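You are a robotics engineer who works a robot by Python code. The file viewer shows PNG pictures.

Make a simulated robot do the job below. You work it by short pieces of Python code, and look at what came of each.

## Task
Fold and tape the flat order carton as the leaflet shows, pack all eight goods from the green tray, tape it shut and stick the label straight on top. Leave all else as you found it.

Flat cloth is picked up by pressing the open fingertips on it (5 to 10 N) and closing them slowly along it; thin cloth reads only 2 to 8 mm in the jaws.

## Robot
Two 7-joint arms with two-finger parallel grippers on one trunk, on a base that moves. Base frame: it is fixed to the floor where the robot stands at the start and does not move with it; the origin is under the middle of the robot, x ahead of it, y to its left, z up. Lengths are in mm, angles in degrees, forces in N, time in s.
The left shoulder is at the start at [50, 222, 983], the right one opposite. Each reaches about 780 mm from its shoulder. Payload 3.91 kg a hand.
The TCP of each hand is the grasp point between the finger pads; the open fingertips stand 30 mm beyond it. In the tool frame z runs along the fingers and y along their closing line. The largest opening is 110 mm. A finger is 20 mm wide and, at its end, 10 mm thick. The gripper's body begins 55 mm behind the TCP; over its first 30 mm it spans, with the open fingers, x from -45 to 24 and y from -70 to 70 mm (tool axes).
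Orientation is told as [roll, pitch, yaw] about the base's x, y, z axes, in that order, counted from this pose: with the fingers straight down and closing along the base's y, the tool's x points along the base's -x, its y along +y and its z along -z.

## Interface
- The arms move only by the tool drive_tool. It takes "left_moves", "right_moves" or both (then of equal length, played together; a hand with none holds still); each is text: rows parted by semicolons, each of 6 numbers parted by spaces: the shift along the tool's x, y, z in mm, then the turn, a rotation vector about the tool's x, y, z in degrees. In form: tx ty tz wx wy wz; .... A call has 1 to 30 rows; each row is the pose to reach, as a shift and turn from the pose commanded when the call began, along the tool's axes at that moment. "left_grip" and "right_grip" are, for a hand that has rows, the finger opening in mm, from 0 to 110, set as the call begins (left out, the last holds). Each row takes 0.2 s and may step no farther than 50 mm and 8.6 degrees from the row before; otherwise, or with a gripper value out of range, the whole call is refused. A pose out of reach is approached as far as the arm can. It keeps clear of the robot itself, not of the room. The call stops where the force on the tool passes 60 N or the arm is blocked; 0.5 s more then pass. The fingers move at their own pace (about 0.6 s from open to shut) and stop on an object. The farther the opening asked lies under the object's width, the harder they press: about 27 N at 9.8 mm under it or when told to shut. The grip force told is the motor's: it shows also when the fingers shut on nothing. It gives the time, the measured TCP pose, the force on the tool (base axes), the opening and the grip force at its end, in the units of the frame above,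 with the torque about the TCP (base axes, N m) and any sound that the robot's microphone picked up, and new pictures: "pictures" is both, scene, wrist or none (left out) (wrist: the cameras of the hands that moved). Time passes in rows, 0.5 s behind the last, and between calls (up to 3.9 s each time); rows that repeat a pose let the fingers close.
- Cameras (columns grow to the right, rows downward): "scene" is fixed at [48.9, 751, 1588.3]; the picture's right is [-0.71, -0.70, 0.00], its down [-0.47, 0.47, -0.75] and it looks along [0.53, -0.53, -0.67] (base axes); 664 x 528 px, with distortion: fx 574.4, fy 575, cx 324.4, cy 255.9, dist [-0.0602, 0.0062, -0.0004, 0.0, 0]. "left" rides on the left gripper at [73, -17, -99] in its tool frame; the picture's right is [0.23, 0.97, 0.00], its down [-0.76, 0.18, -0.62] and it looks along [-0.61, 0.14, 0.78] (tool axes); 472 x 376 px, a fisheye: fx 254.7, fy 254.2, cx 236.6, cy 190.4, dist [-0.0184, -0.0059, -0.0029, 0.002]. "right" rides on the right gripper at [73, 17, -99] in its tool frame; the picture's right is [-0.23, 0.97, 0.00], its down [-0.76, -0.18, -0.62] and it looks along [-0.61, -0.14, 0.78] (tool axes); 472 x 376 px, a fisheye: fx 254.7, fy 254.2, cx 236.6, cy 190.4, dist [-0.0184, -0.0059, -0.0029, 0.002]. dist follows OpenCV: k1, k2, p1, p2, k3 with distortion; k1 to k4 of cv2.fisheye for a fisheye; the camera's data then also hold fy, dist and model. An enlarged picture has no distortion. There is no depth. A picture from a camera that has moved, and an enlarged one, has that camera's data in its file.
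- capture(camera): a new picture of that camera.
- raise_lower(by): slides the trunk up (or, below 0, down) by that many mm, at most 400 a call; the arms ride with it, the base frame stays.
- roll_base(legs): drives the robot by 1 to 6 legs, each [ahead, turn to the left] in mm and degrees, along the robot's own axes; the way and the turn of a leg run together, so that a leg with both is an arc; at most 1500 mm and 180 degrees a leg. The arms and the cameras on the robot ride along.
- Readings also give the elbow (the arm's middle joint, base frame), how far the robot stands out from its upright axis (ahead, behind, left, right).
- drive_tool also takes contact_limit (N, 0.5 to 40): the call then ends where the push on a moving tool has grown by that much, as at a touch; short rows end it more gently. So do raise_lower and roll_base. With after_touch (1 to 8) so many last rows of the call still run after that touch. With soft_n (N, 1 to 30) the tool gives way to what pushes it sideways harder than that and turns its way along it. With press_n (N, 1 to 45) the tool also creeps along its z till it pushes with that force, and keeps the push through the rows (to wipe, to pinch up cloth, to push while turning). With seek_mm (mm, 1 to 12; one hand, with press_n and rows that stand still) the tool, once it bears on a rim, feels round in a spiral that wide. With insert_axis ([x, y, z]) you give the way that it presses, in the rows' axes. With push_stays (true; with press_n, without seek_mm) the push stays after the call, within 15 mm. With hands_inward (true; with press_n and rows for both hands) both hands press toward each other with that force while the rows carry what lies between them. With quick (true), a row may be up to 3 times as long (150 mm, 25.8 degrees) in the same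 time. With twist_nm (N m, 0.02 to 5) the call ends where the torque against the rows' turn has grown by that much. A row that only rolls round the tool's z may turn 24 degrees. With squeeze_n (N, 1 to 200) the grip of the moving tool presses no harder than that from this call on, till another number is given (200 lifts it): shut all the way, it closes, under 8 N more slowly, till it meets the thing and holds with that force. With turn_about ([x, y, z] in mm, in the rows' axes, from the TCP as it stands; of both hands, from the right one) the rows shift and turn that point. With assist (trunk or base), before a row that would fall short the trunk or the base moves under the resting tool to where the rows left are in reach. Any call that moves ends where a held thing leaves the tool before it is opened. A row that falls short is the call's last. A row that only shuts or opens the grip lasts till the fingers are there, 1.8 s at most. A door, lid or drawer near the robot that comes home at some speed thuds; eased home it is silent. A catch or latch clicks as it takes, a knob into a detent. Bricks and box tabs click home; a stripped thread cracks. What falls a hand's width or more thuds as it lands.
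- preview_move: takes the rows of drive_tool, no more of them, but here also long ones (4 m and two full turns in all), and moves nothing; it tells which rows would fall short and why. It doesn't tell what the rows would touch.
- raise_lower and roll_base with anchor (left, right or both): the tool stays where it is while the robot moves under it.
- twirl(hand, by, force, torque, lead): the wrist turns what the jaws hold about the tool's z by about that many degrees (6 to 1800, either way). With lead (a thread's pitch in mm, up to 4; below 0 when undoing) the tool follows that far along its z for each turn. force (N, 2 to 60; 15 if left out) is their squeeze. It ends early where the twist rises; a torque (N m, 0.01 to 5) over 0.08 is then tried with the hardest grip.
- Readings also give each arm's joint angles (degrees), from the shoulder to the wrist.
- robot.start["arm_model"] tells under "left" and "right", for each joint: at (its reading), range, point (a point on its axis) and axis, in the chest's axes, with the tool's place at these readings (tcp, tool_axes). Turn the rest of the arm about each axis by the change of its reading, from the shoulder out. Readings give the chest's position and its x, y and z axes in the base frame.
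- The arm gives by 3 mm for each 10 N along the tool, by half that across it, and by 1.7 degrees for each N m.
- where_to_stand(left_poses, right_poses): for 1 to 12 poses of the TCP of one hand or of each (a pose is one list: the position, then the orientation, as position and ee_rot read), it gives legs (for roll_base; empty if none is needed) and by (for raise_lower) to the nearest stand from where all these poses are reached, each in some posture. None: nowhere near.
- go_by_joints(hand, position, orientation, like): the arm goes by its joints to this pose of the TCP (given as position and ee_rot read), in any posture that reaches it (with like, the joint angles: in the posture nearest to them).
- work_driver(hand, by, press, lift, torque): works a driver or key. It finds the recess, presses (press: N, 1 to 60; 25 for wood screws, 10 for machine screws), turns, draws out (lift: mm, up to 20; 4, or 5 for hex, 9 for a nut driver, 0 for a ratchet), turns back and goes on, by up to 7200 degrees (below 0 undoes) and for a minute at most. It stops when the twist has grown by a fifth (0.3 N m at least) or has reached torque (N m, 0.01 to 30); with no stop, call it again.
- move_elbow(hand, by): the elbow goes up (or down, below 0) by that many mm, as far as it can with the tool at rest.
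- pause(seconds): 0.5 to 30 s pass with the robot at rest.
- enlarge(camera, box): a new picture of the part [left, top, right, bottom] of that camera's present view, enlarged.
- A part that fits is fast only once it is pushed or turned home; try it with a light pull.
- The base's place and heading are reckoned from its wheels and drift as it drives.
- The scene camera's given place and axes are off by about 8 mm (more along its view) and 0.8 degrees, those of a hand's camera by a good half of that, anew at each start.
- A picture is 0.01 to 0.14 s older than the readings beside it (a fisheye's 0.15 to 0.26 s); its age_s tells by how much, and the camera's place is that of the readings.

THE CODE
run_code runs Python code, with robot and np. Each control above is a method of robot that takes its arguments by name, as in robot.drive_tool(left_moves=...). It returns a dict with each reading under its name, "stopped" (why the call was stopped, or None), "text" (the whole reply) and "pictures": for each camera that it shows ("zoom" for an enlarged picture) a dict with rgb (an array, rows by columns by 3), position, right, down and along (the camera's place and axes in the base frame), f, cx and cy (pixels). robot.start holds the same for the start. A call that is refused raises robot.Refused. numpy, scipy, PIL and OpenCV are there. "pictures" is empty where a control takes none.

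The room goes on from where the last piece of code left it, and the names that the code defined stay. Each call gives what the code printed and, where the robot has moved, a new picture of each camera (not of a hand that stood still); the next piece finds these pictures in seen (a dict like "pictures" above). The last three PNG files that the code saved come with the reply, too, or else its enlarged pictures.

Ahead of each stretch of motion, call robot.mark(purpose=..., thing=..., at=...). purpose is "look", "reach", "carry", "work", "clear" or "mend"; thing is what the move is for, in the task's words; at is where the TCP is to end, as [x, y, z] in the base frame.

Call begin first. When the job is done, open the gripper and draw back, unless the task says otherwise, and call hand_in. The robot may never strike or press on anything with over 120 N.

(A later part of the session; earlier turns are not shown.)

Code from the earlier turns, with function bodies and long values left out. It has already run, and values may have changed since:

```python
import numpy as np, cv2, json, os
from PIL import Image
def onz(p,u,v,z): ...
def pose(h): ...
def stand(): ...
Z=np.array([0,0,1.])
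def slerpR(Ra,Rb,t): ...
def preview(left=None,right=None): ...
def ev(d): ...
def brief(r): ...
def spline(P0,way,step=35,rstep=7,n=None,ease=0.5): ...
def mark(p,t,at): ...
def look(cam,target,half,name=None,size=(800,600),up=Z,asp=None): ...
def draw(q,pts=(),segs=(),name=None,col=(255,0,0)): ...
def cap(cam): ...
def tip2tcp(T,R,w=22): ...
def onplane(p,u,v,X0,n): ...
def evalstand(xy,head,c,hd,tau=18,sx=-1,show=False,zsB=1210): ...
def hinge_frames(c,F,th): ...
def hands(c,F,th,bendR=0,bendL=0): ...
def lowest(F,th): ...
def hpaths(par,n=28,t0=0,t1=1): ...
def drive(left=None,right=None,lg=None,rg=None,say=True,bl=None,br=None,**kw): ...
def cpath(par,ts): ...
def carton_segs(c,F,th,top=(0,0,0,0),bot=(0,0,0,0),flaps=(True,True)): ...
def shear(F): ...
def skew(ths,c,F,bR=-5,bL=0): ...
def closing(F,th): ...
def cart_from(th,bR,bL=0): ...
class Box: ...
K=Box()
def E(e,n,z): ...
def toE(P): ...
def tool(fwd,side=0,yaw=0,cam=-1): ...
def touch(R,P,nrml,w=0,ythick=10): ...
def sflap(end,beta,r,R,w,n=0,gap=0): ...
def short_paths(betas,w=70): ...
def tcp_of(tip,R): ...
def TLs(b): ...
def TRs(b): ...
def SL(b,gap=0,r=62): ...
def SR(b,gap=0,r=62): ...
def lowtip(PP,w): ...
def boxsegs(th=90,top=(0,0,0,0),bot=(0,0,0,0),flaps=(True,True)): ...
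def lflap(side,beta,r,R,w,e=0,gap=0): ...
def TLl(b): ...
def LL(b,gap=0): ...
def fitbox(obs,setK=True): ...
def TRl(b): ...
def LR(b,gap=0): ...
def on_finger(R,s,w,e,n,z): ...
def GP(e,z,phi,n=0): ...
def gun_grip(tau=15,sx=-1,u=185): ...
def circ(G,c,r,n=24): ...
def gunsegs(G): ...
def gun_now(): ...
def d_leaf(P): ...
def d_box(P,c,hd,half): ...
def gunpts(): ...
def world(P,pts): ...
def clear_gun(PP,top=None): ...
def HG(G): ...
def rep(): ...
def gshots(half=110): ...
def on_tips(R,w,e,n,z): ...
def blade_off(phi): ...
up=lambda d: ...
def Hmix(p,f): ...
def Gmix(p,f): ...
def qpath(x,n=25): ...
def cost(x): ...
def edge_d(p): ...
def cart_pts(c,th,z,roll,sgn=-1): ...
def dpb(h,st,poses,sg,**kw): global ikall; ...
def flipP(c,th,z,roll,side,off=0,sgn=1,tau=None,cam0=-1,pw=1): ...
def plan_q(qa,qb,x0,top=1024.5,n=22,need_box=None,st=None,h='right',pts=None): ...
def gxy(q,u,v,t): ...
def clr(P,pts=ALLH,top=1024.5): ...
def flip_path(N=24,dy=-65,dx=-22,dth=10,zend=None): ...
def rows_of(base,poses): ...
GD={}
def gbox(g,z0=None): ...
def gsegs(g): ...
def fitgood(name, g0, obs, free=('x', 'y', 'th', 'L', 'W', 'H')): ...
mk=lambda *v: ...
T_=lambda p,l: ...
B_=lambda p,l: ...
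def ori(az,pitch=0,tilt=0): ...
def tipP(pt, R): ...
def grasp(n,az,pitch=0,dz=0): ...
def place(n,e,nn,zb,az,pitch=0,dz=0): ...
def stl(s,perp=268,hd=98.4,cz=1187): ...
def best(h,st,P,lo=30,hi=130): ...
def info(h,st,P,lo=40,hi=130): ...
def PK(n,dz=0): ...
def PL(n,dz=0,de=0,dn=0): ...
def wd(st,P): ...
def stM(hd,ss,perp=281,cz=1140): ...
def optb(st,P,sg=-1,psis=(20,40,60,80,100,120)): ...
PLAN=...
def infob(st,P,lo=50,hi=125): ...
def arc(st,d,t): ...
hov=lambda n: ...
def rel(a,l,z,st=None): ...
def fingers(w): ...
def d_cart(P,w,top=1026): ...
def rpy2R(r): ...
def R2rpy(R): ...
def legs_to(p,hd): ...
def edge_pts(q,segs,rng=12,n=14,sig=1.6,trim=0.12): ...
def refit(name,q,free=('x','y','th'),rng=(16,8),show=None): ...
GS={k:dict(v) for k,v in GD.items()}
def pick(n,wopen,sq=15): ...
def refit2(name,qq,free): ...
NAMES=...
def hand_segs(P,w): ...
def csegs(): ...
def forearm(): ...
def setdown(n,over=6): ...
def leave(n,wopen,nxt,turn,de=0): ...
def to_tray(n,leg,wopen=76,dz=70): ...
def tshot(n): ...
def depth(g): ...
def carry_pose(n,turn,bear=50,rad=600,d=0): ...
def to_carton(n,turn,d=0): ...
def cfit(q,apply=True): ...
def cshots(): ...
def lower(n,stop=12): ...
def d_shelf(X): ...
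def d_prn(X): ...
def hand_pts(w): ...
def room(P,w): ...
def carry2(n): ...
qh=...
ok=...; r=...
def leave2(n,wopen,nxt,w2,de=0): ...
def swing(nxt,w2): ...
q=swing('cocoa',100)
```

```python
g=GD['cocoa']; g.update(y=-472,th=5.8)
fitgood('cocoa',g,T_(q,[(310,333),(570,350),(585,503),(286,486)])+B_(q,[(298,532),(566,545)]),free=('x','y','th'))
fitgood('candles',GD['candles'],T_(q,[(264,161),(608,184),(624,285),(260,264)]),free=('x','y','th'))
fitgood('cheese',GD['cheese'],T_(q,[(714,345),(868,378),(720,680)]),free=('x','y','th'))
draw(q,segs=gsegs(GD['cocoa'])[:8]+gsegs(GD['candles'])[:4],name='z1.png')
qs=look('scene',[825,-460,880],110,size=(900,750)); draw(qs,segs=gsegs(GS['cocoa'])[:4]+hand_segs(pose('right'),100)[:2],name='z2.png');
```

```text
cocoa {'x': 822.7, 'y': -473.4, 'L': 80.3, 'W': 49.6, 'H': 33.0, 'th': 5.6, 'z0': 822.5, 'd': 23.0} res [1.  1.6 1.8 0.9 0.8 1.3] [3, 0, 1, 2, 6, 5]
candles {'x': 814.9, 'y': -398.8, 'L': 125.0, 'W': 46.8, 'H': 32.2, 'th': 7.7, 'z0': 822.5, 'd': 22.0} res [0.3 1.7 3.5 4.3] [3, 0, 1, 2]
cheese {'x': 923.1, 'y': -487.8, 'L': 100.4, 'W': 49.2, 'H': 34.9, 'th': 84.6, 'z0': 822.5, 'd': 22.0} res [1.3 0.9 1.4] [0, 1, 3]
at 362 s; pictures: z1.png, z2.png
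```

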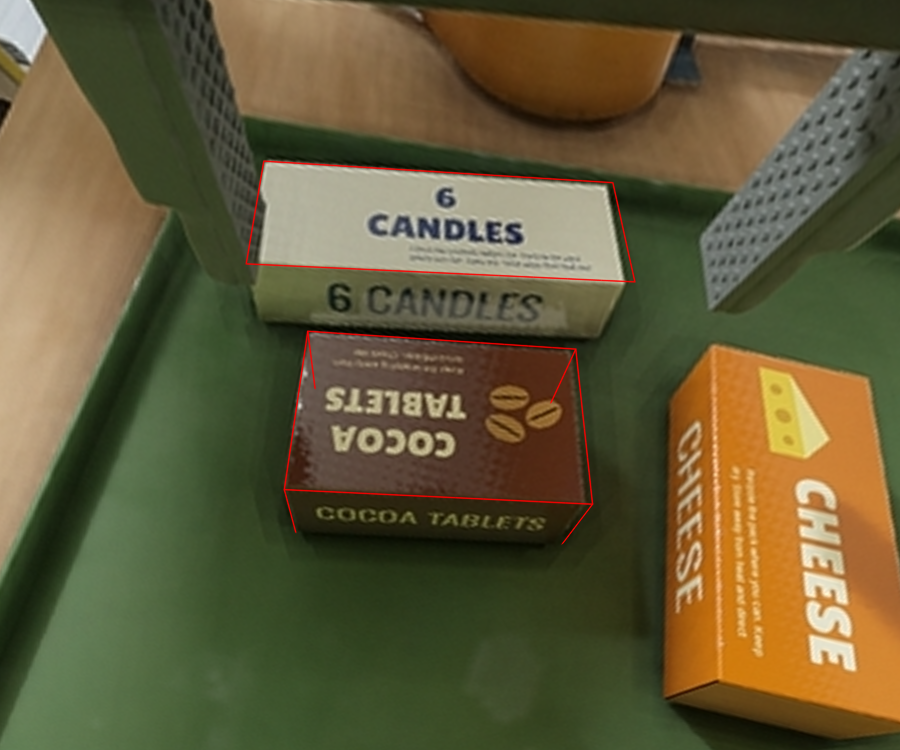

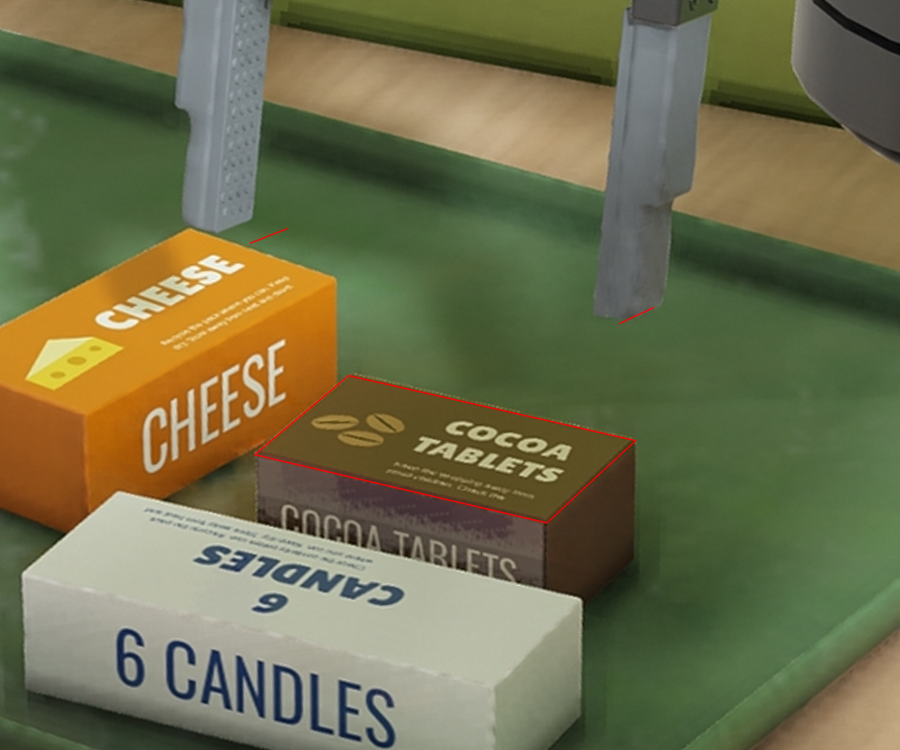

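```python
GD['cocoa'].update(x=822.3,y=-469.5); GD['candles'].update(x=814,y=-393,th=6.3); GD['cheese'].update(x=924,y=-484)
PLAN['cocoa'].update(e=81,n=6,off=0)
if pick('cocoa',96,22):
    r=carry2('cocoa')
    if r and not r['stopped']:
        qh=look('right',E(40,0,960),170,up=ev(K.hd),size=(900,800)); draw(qh,segs=csegs(),name='z1.png')
        qs=look('scene',E(60,0,1040),130,size=(900,750)); draw(qs,segs=csegs()+hand_segs(pose('right'),80)[:2],name='z2.png')
```

```text
t 364.7 stopped: None | base [294.7, -50.2, 51.7] chest z 1186.1
  l [228.1, 509.9, 1016.0] [-0.5, -24.7, 76.6] F [-0.6, -1.2, 0.6] T [-0.01, 0.0, 0.01] w 90.1 g 0.1 q [44, 86, -42, 124, 67, -81, 63]
  r [822.4, -475.7, 865.3] [-0.1, -11.8, 95.6] F [0.2, -0.3, -0.7] T [0.02, 0.0, 0.01] w 79.5 g 21.3 q [102, 133, -114, 67, 100, -77, -111]
  > left_mean force: [0.15, -0.01, 0.0]
  > right_mean force: [-0.19, 0.14, 0.07]
  > right joints allow a turn about the tool's z of: [290.0, -60.0]
width 79.5 err [-0.5  0.   1.4]
24 min leaf 135 cart 32
t 370.0 stopped: None | base [294.7, -50.2, 51.7] chest z 1191.7
  l [228.2, 509.9, 1016.0] [-0.5, -24.7, 76.6] F [0.0, 0.7, 0.5] T [0.02, 0.01, -0.02] w 90.1 g 0.0 q [43, 86, -42, 124, 66, -80, 63]
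  r [710.0, 374.7, 1089.1] [0.0, -11.8, 8.2] F [-0.2, 0.6, -0.7] T [0.0, 0.02, 0.07] w 79.5 g 21.2 q [94, 3, -78, 47, 73, -101, 85]
  > right joints allow a turn about the tool's z of: [90.0, -250.0]
at 370 s; pictures: scene, right, z1.png, z2.png
```

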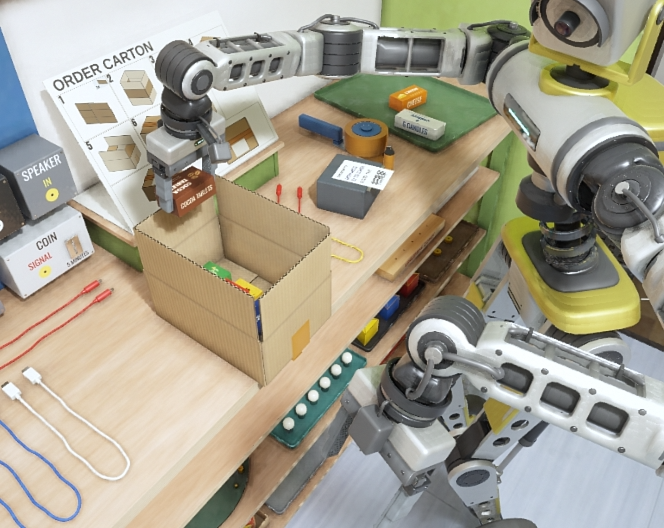

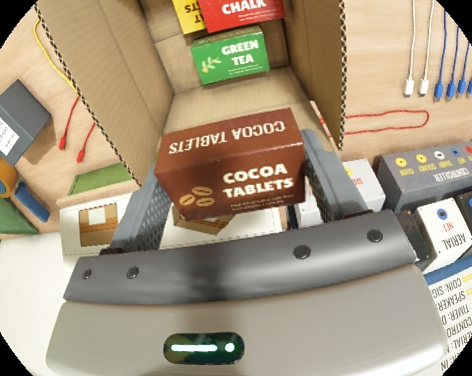

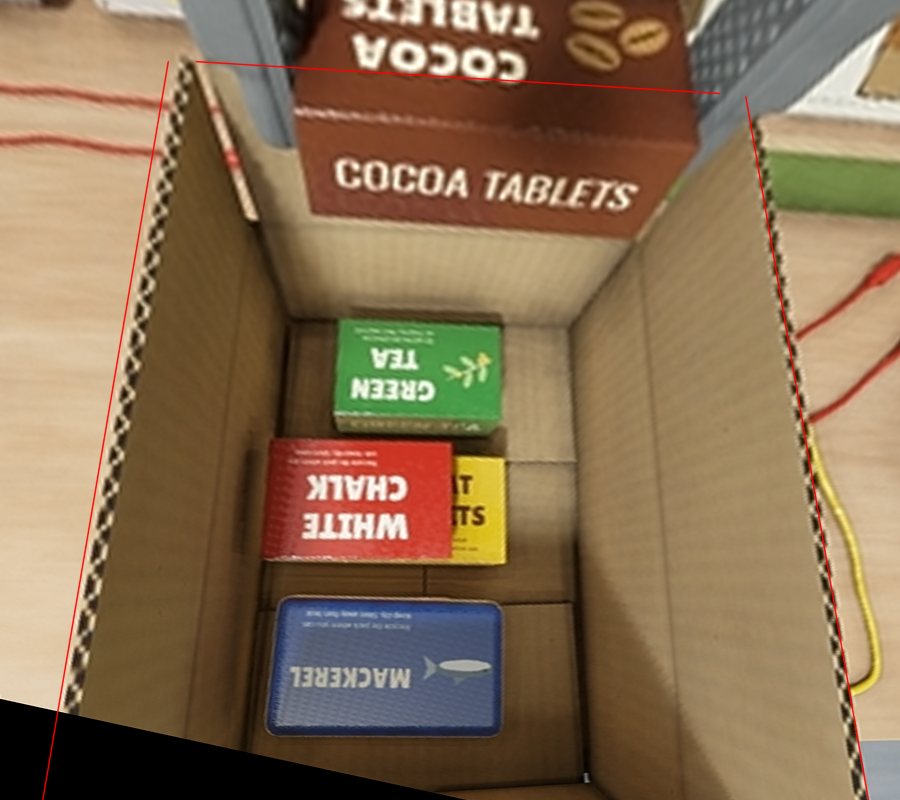

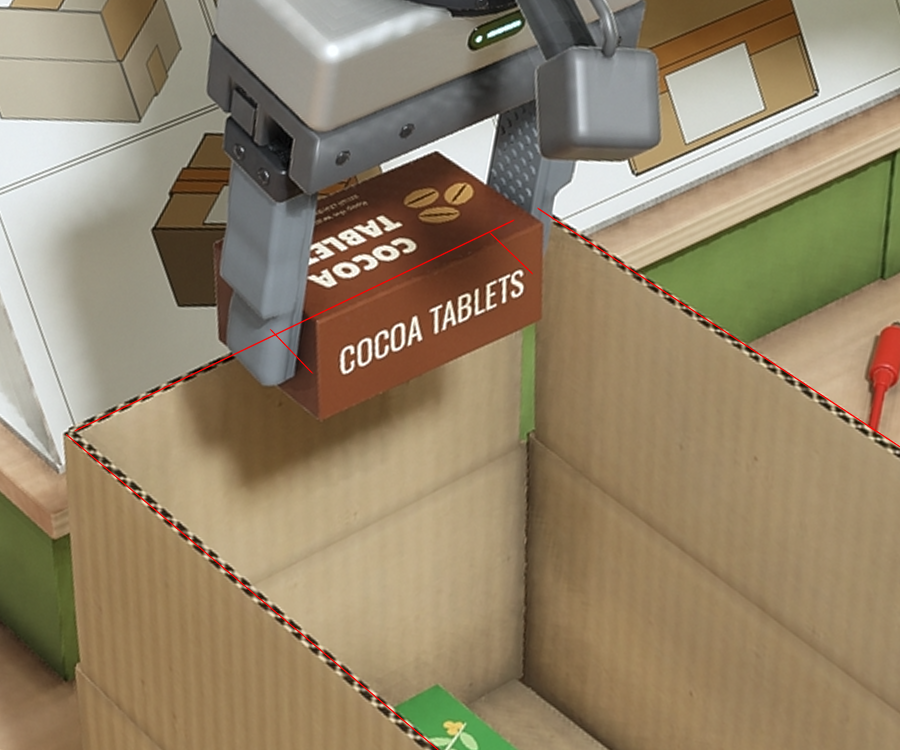

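```python
import inspect
a=cap('right'); Image.fromarray(a['rgb']).resize((944,752)).save('z2.png')
b=cap('scene'); Image.fromarray(b['rgb']).save('z3.png')
```

```text
at 370 s; pictures: z2.png, z3.png
```

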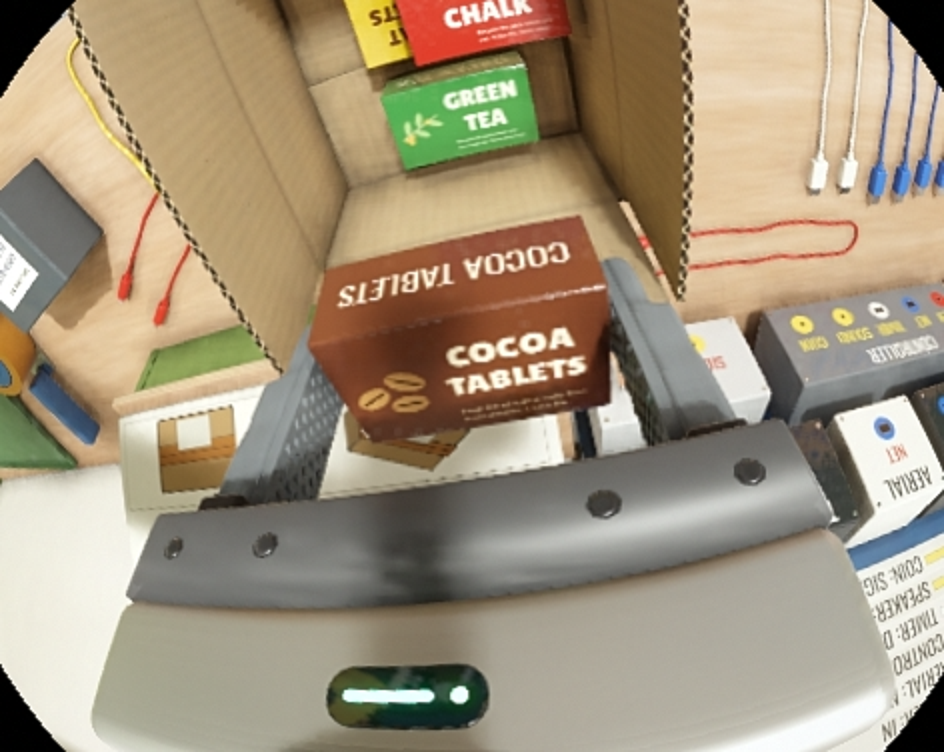

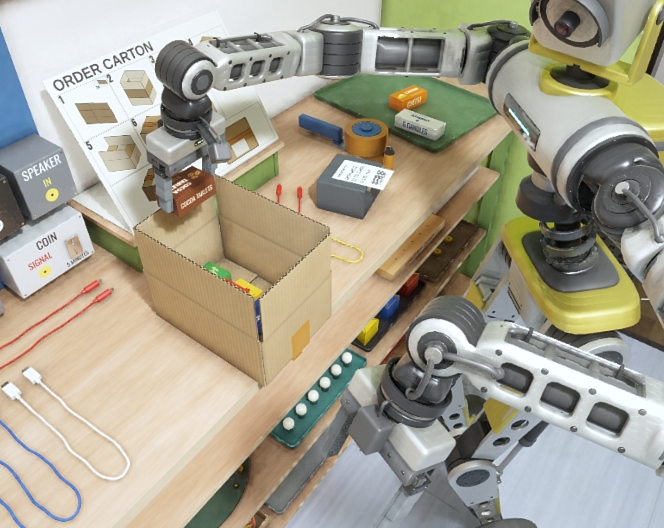

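```python
r=lower('cocoa')
if r is not None and not r['stopped'] and np.linalg.norm(r['right_contact_force'])<4: setdown('cocoa')
```

```text
F [-0.6, 0.4, -0.9] T [-0.02, 0.01, 0.01] None [ 74.    7.5 919.9]
forearm axis over the right flap at [  20.  -92. 1114.] elbow [ 676.   84. 1131.]
stopped: stopped in row 4 (right hand): the force height vs plan 1.8 F [-0.4, -0.1, -0.9] T [0.0, 0.02, 0.01] at [ 73.9   6.3 909.2]
at 373 s; pictures: scene, right
```

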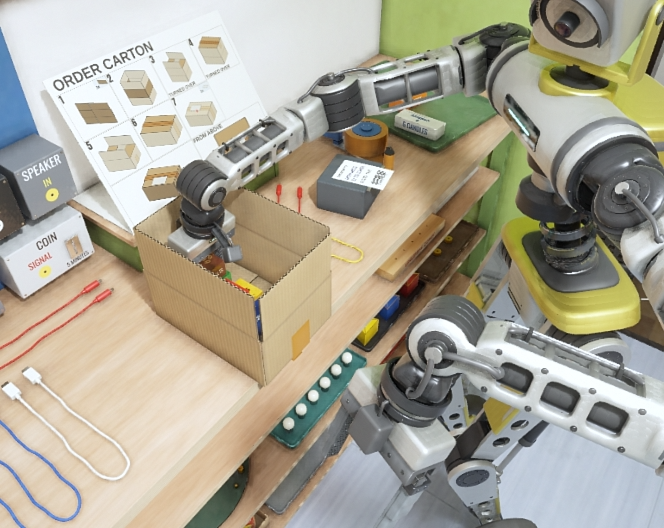

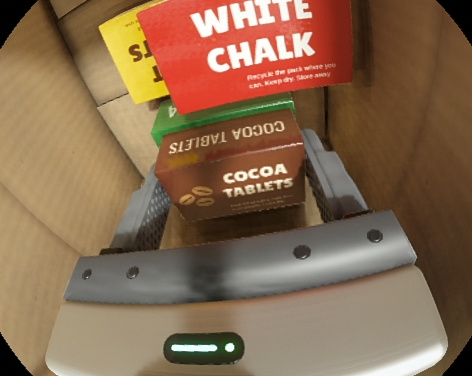

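```python
q=leave2('cocoa',92,'candles',76)
print(GD['candles'])
```

```text
t 379.7 stopped: None | base [294.7, -50.2, 51.7] chest z 1190.1
  l [228.0, 509.9, 1016.2] [-0.5, -24.7, 76.6] F [-0.6, -0.4, 0.6] T [0.0, 0.02, -0.01] w 90.1 g 0.0 q [43, 86, -42, 124, 67, -80, 63]
  r [816.5, -393.8, 932.3] [0.2, -0.1, 6.3] F [0.0, -0.2, 0.6] T [0.04, -0.01, -0.03] w 75.5 g 0.1 q [89, 137, -103, 99, 88, -77, 8]
  > right joints allow a turn about the tool's z of: [160.0, -180.0]
candles {'x': (np.float64(810.7), np.float64(-3.3)), 'y': (np.float64(-399.4), np.float64(-6.4)), 'th': (np.float64(6.5), np.float64(0.2))} med res 0.54
{'x': np.float64(810.6773694674541), 'y': np.float64(-399.384059633865), 'L': np.float64(125.00031121441525), 'W': np.float64(46.79062109057926), 'H': np.float64(32.2190439574107), 'th': np.float64(6.45213843701814), 'z0': 822.5, 'd': 22}
at 380 s; pictures: scene, right, z1.png
```

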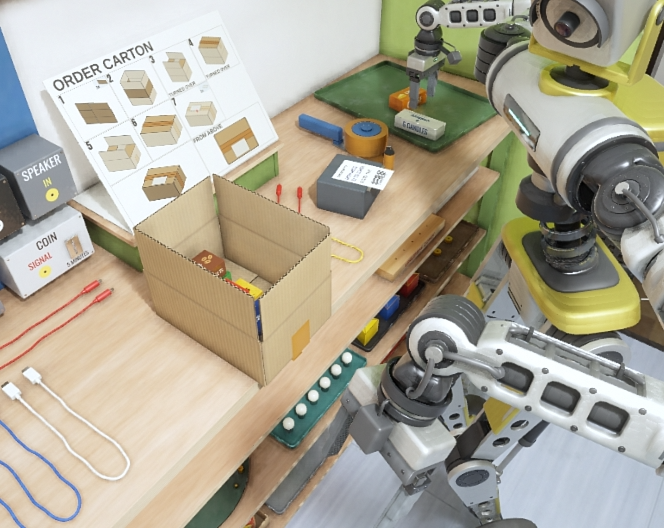

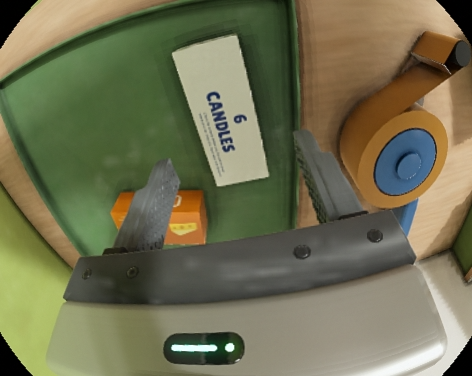

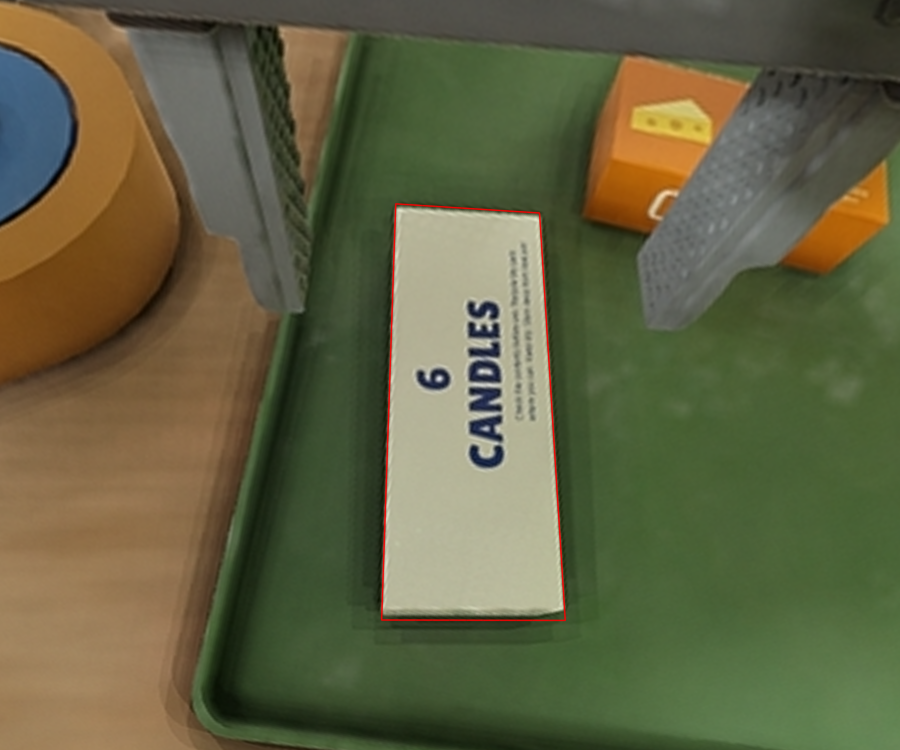

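```python
GD['candles']['x']+=2.5
ok=pick('candles',70,20)
if ok:
    r=carry2('candles')
    if r is not None and not r['stopped']: qh=cshots()
```

```text
t 382.6 stopped: None | base [294.7, -50.2, 51.7] chest z 1188.2
  l [228.1, 509.9, 1016.0] [-0.5, -24.7, 76.6] F [-0.4, 0.4, 1.5] T [-0.01, 0.0, 0.01] w 90.1 g 0.1 q [43, 86, -42, 124, 67, -81, 63]
  r [819.9, -396.7, 864.7] [-0.1, 0.2, 6.2] F [-0.2, -0.4, -0.7] T [0.0, 0.04, 0.02] w 47.6 g 16.3 q [94, 133, -116, 93, 85, -68, 7]
  > left_mean force: [0.03, -0.08, -0.12]
  > right_mean force: [0.03, -0.02, 0.25]
  > right joints allow a turn about the tool's z of: [170.0, -180.0]
width 47.6 err [0.8 2.  2. ]
26 min leaf 131 cart 32
t 388.4 stopped: None | base [294.7, -50.2, 51.7] chest z 1188.4
  l [227.3, 509.1, 1015.2] [-0.5, -24.7, 76.6] F [-0.1, -0.2, 0.7] T [-0.01, 0.0, 0.02] w 90.1 g 0.0 q [44, 86, -43, 124, 67, -80, 63]
  r [586.4, 375.1, 1084.4] [0.0, 0.0, 98.5] F [0.5, 0.0, -2.7] T [0.02, 0.0, 0.0] w 47.6 g 16.3 q [96, -2, -81, 55, 90, -100, 10]
  > right joints allow a turn about the tool's z of: [160.0, -180.0]
carton shift e,n (np.float64(-1.0), np.float64(-2.0))
at 388 s; pictures: scene, right, z1.png
```

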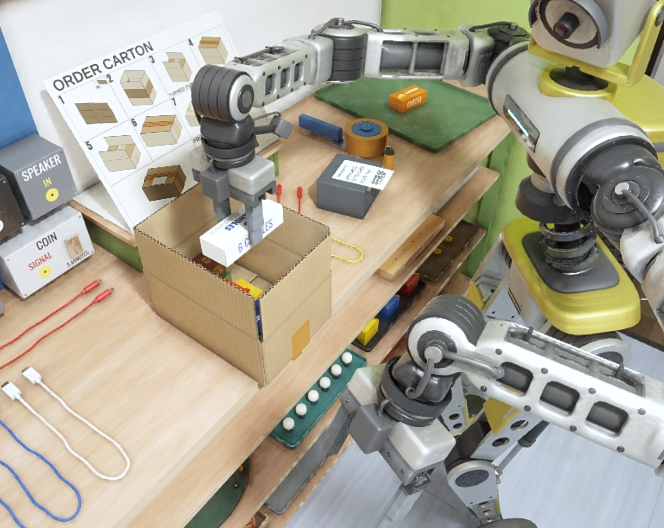

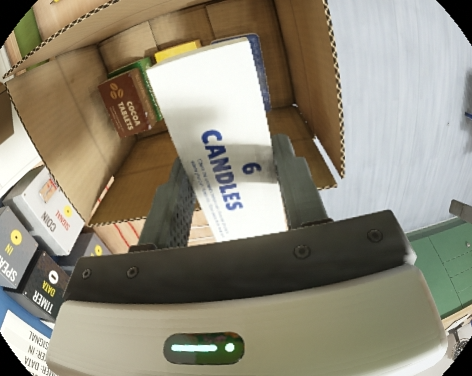

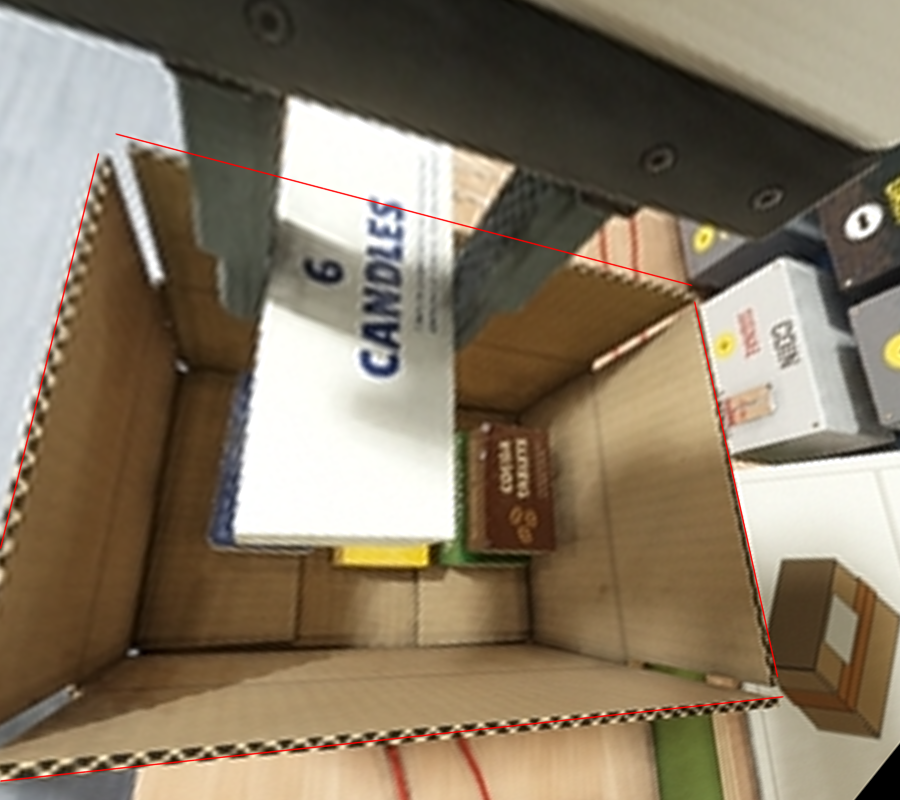

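```python
p,R=pose('right'); ztop=p[2]-10
for u,v in [(237,534),(453,534)]:
    X=onz(qh,u,v,ztop); print(np.round(toE(X),1))
print('TCP',np.round(toE(p),1), 'plan', np.round(toE(PL('candles')[0]),1))
s=look('scene',p,140,size=(900,800)); Image.fromarray(s['rgb']).save('z2.png')
```

```text
[ -73.6  -41.6 1074.4]
[ -27.2  -40.  1074.4]
TCP [ -51.7   25.5 1084.4] plan [-62.   25.  920.7]
at 388 s; pictures: z2.png
```

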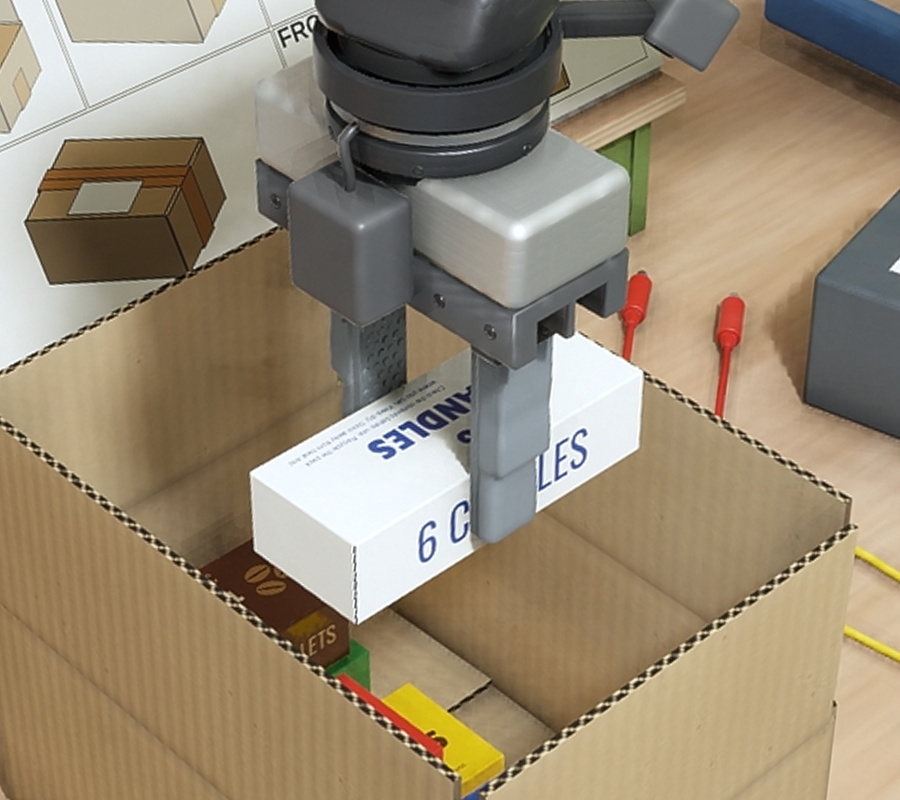

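```python
PLAN['candles']['n']=17; PLAN['candles']['e']=-63
r=lower('candles')
if r is not None and not r['stopped'] and np.linalg.norm(np.array(r['right_contact_force'])-[0,0,-2])<3.5: setdown('candles')
```

```text
F [-0.9, 0.5, -0.8] T [0.01, -0.03, -0.02] None [-63.4  22.2 933. ]
forearm axis over the right flap at [ -46.  -92. 1131.] elbow [ 659.   96. 1143.]
stopped: stopped in row 4 (right hand): the force height vs plan 4.9 F [-0.3, 0.1, -1.8] T [-0.01, 0.0, -0.04] at [-64.3  22.2 925.6]
at 391 s; pictures: scene, right
```

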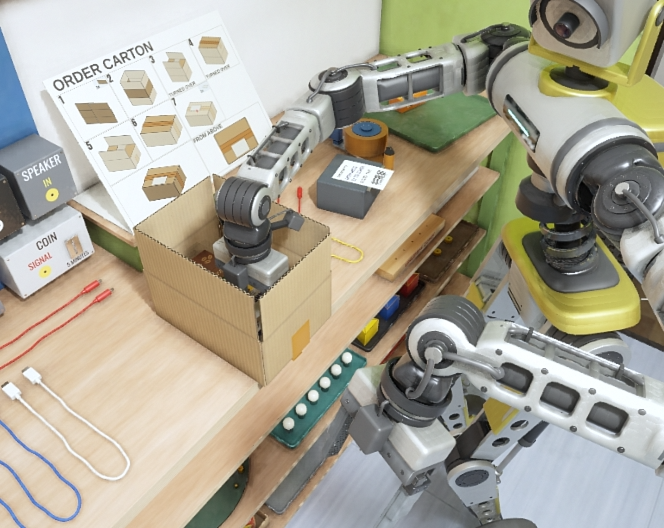

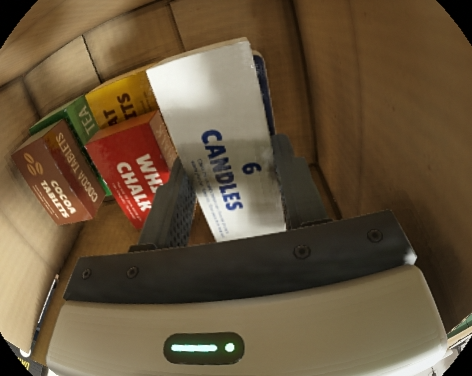

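```python
q=leave2('candles',62,'cheese',76)
print(GD['cheese'])
```

```text
t 398.9 stopped: None | base [294.7, -50.2, 51.7] chest z 1187.7
  l [226.8, 509.5, 1014.9] [-0.5, -24.7, 76.6] F [-0.6, -0.3, -0.2] T [0.0, 0.0, 0.01] w 90.1 g 0.1 q [44, 86, -43, 124, 67, -81, 63]
  r [925.4, -479.5, 935.8] [0.1, 0.1, 84.7] F [-1.2, -1.2, -0.8] T [0.0, -0.02, -0.01] w 75.8 g 0.1 q [90, 113, -106, 50, 100, -78, -97]
  > right joints allow a turn about the tool's z of: [270.0, -70.0]
cheese {'x': (np.float64(924.8), np.float64(0.8)), 'y': (np.float64(-482.2), np.float64(1.8)), 'th': (np.float64(85.3), np.float64(0.7))} med res 0.44
{'x': np.float64(924.779274068865), 'y': np.float64(-482.24251758363596), 'L': np.float64(100.39085563755246), 'W': np.float64(49.21803230803146), 'H': np.float64(34.92597137791952), 'th': np.float64(85.26155581628036), 'z0': 822.5, 'd': 22}
at 399 s; pictures: scene, right, z1.png
```

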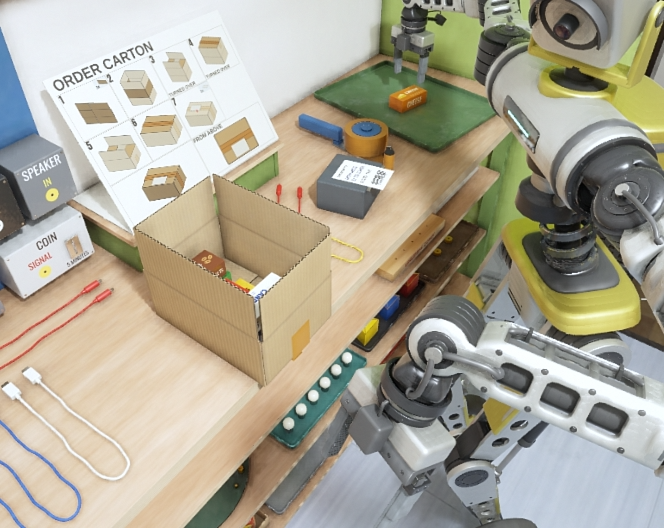

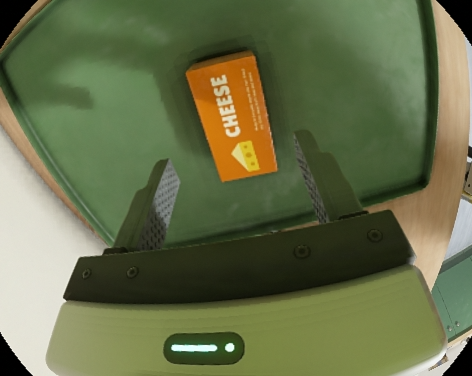

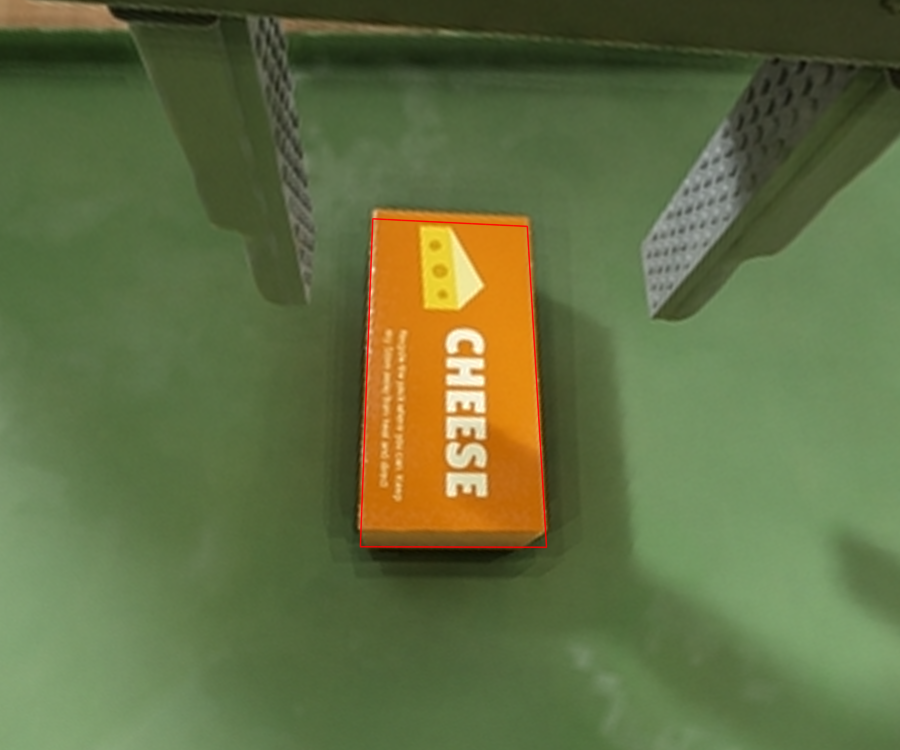

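```python
GD['cheese']['x']+=0.3; GD['cheese']['y']+=5
ok=pick('cheese',72,20)
if ok:
    r=carry2('cheese')
    if r is not None and not r['stopped']: qh=cshots()
```

```text
t 401.8 stopped: None | base [294.7, -50.2, 51.7] chest z 1187.7
  l [226.9, 509.3, 1015.0] [-0.5, -24.7, 76.6] F [0.4, 0.3, 0.8] T [0.0, 0.03, 0.02] w 90.1 g 0.1 q [44, 86, -43, 124, 67, -81, 63]
  r [926.0, -475.2, 865.6] [-0.3, -0.2, 85.2] F [0.5, -0.2, 0.0] T [-0.07, 0.05, 0.0] w 49.5 g 16.0 q [102, 110, -128, 46, 106, -68, -100]
  > left_mean force: [0.02, 0.09, -0.05]
  > right_mean force: [0.15, 0.1, 0.36]
  > right joints allow a turn about the tool's z of: [280.0, -70.0]
width 49.5 err [0.8 0.  0.2]
25 min leaf 130 cart 35
t 407.3 stopped: None | base [294.7, -50.2, 51.7] chest z 1186.9
  l [227.1, 509.3, 1015.0] [-0.5, -24.7, 76.6] F [-0.3, 0.8, 0.4] T [-0.01, 0.02, -0.02] w 90.1 g 0.1 q [46, 86, -44, 124, 67, -81, 63]
  r [639.7, 382.3, 1089.7] [0.1, 0.0, 98.3] F [1.0, 0.0, -1.0] T [0.02, -0.01, -0.02] w 49.5 g 16.0 q [97, -2, -81, 44, 88, -101, -1]
  > right joints allow a turn about the tool's z of: [170.0, -170.0]
carton shift e,n (np.float64(-2.0), np.float64(3.0))
at 407 s; pictures: scene, right, z1.png
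```

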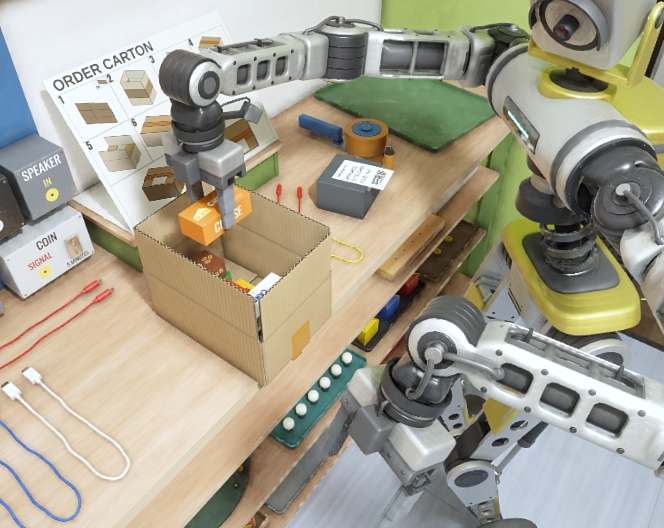

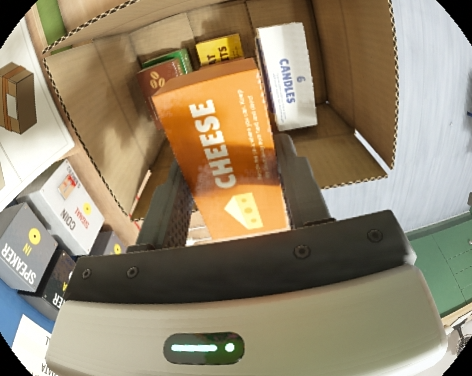

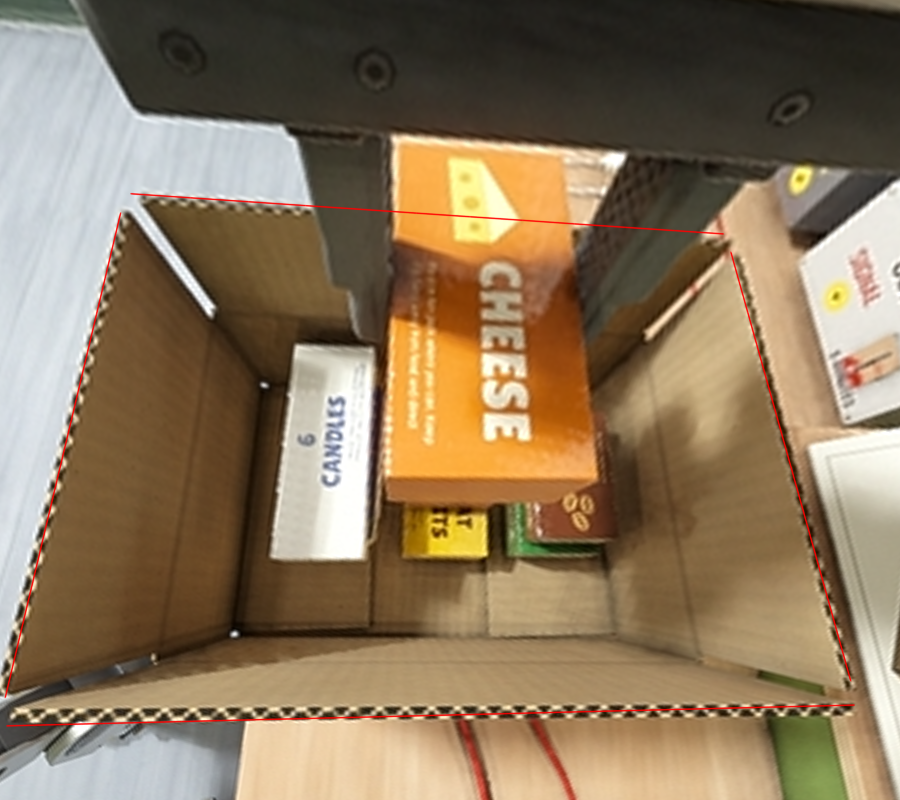

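```python
PLAN['cheese']['e']=10; PLAN['cheese']['n']=24
r=lower('cheese')
if r is not None and not r['stopped'] and np.linalg.norm(np.array(r['right_contact_force'])-[0,0,-1])<3.5: setdown('cheese')
```

```text
F [0.3, 0.5, -2.4] T [0.01, -0.02, -0.04] None [  8.8  28.  940.1]
forearm axis over the right flap at [  -5.  -92. 1138.] elbow [ 653.   99. 1150.]
stopped: stopped in row 3 (right hand): the force height vs plan -1.0 F [0.0, 0.2, -0.9] T [-0.04, -0.03, 0.01] at [  9.6  25.6 927.9]
at 410 s; pictures: scene, right
```

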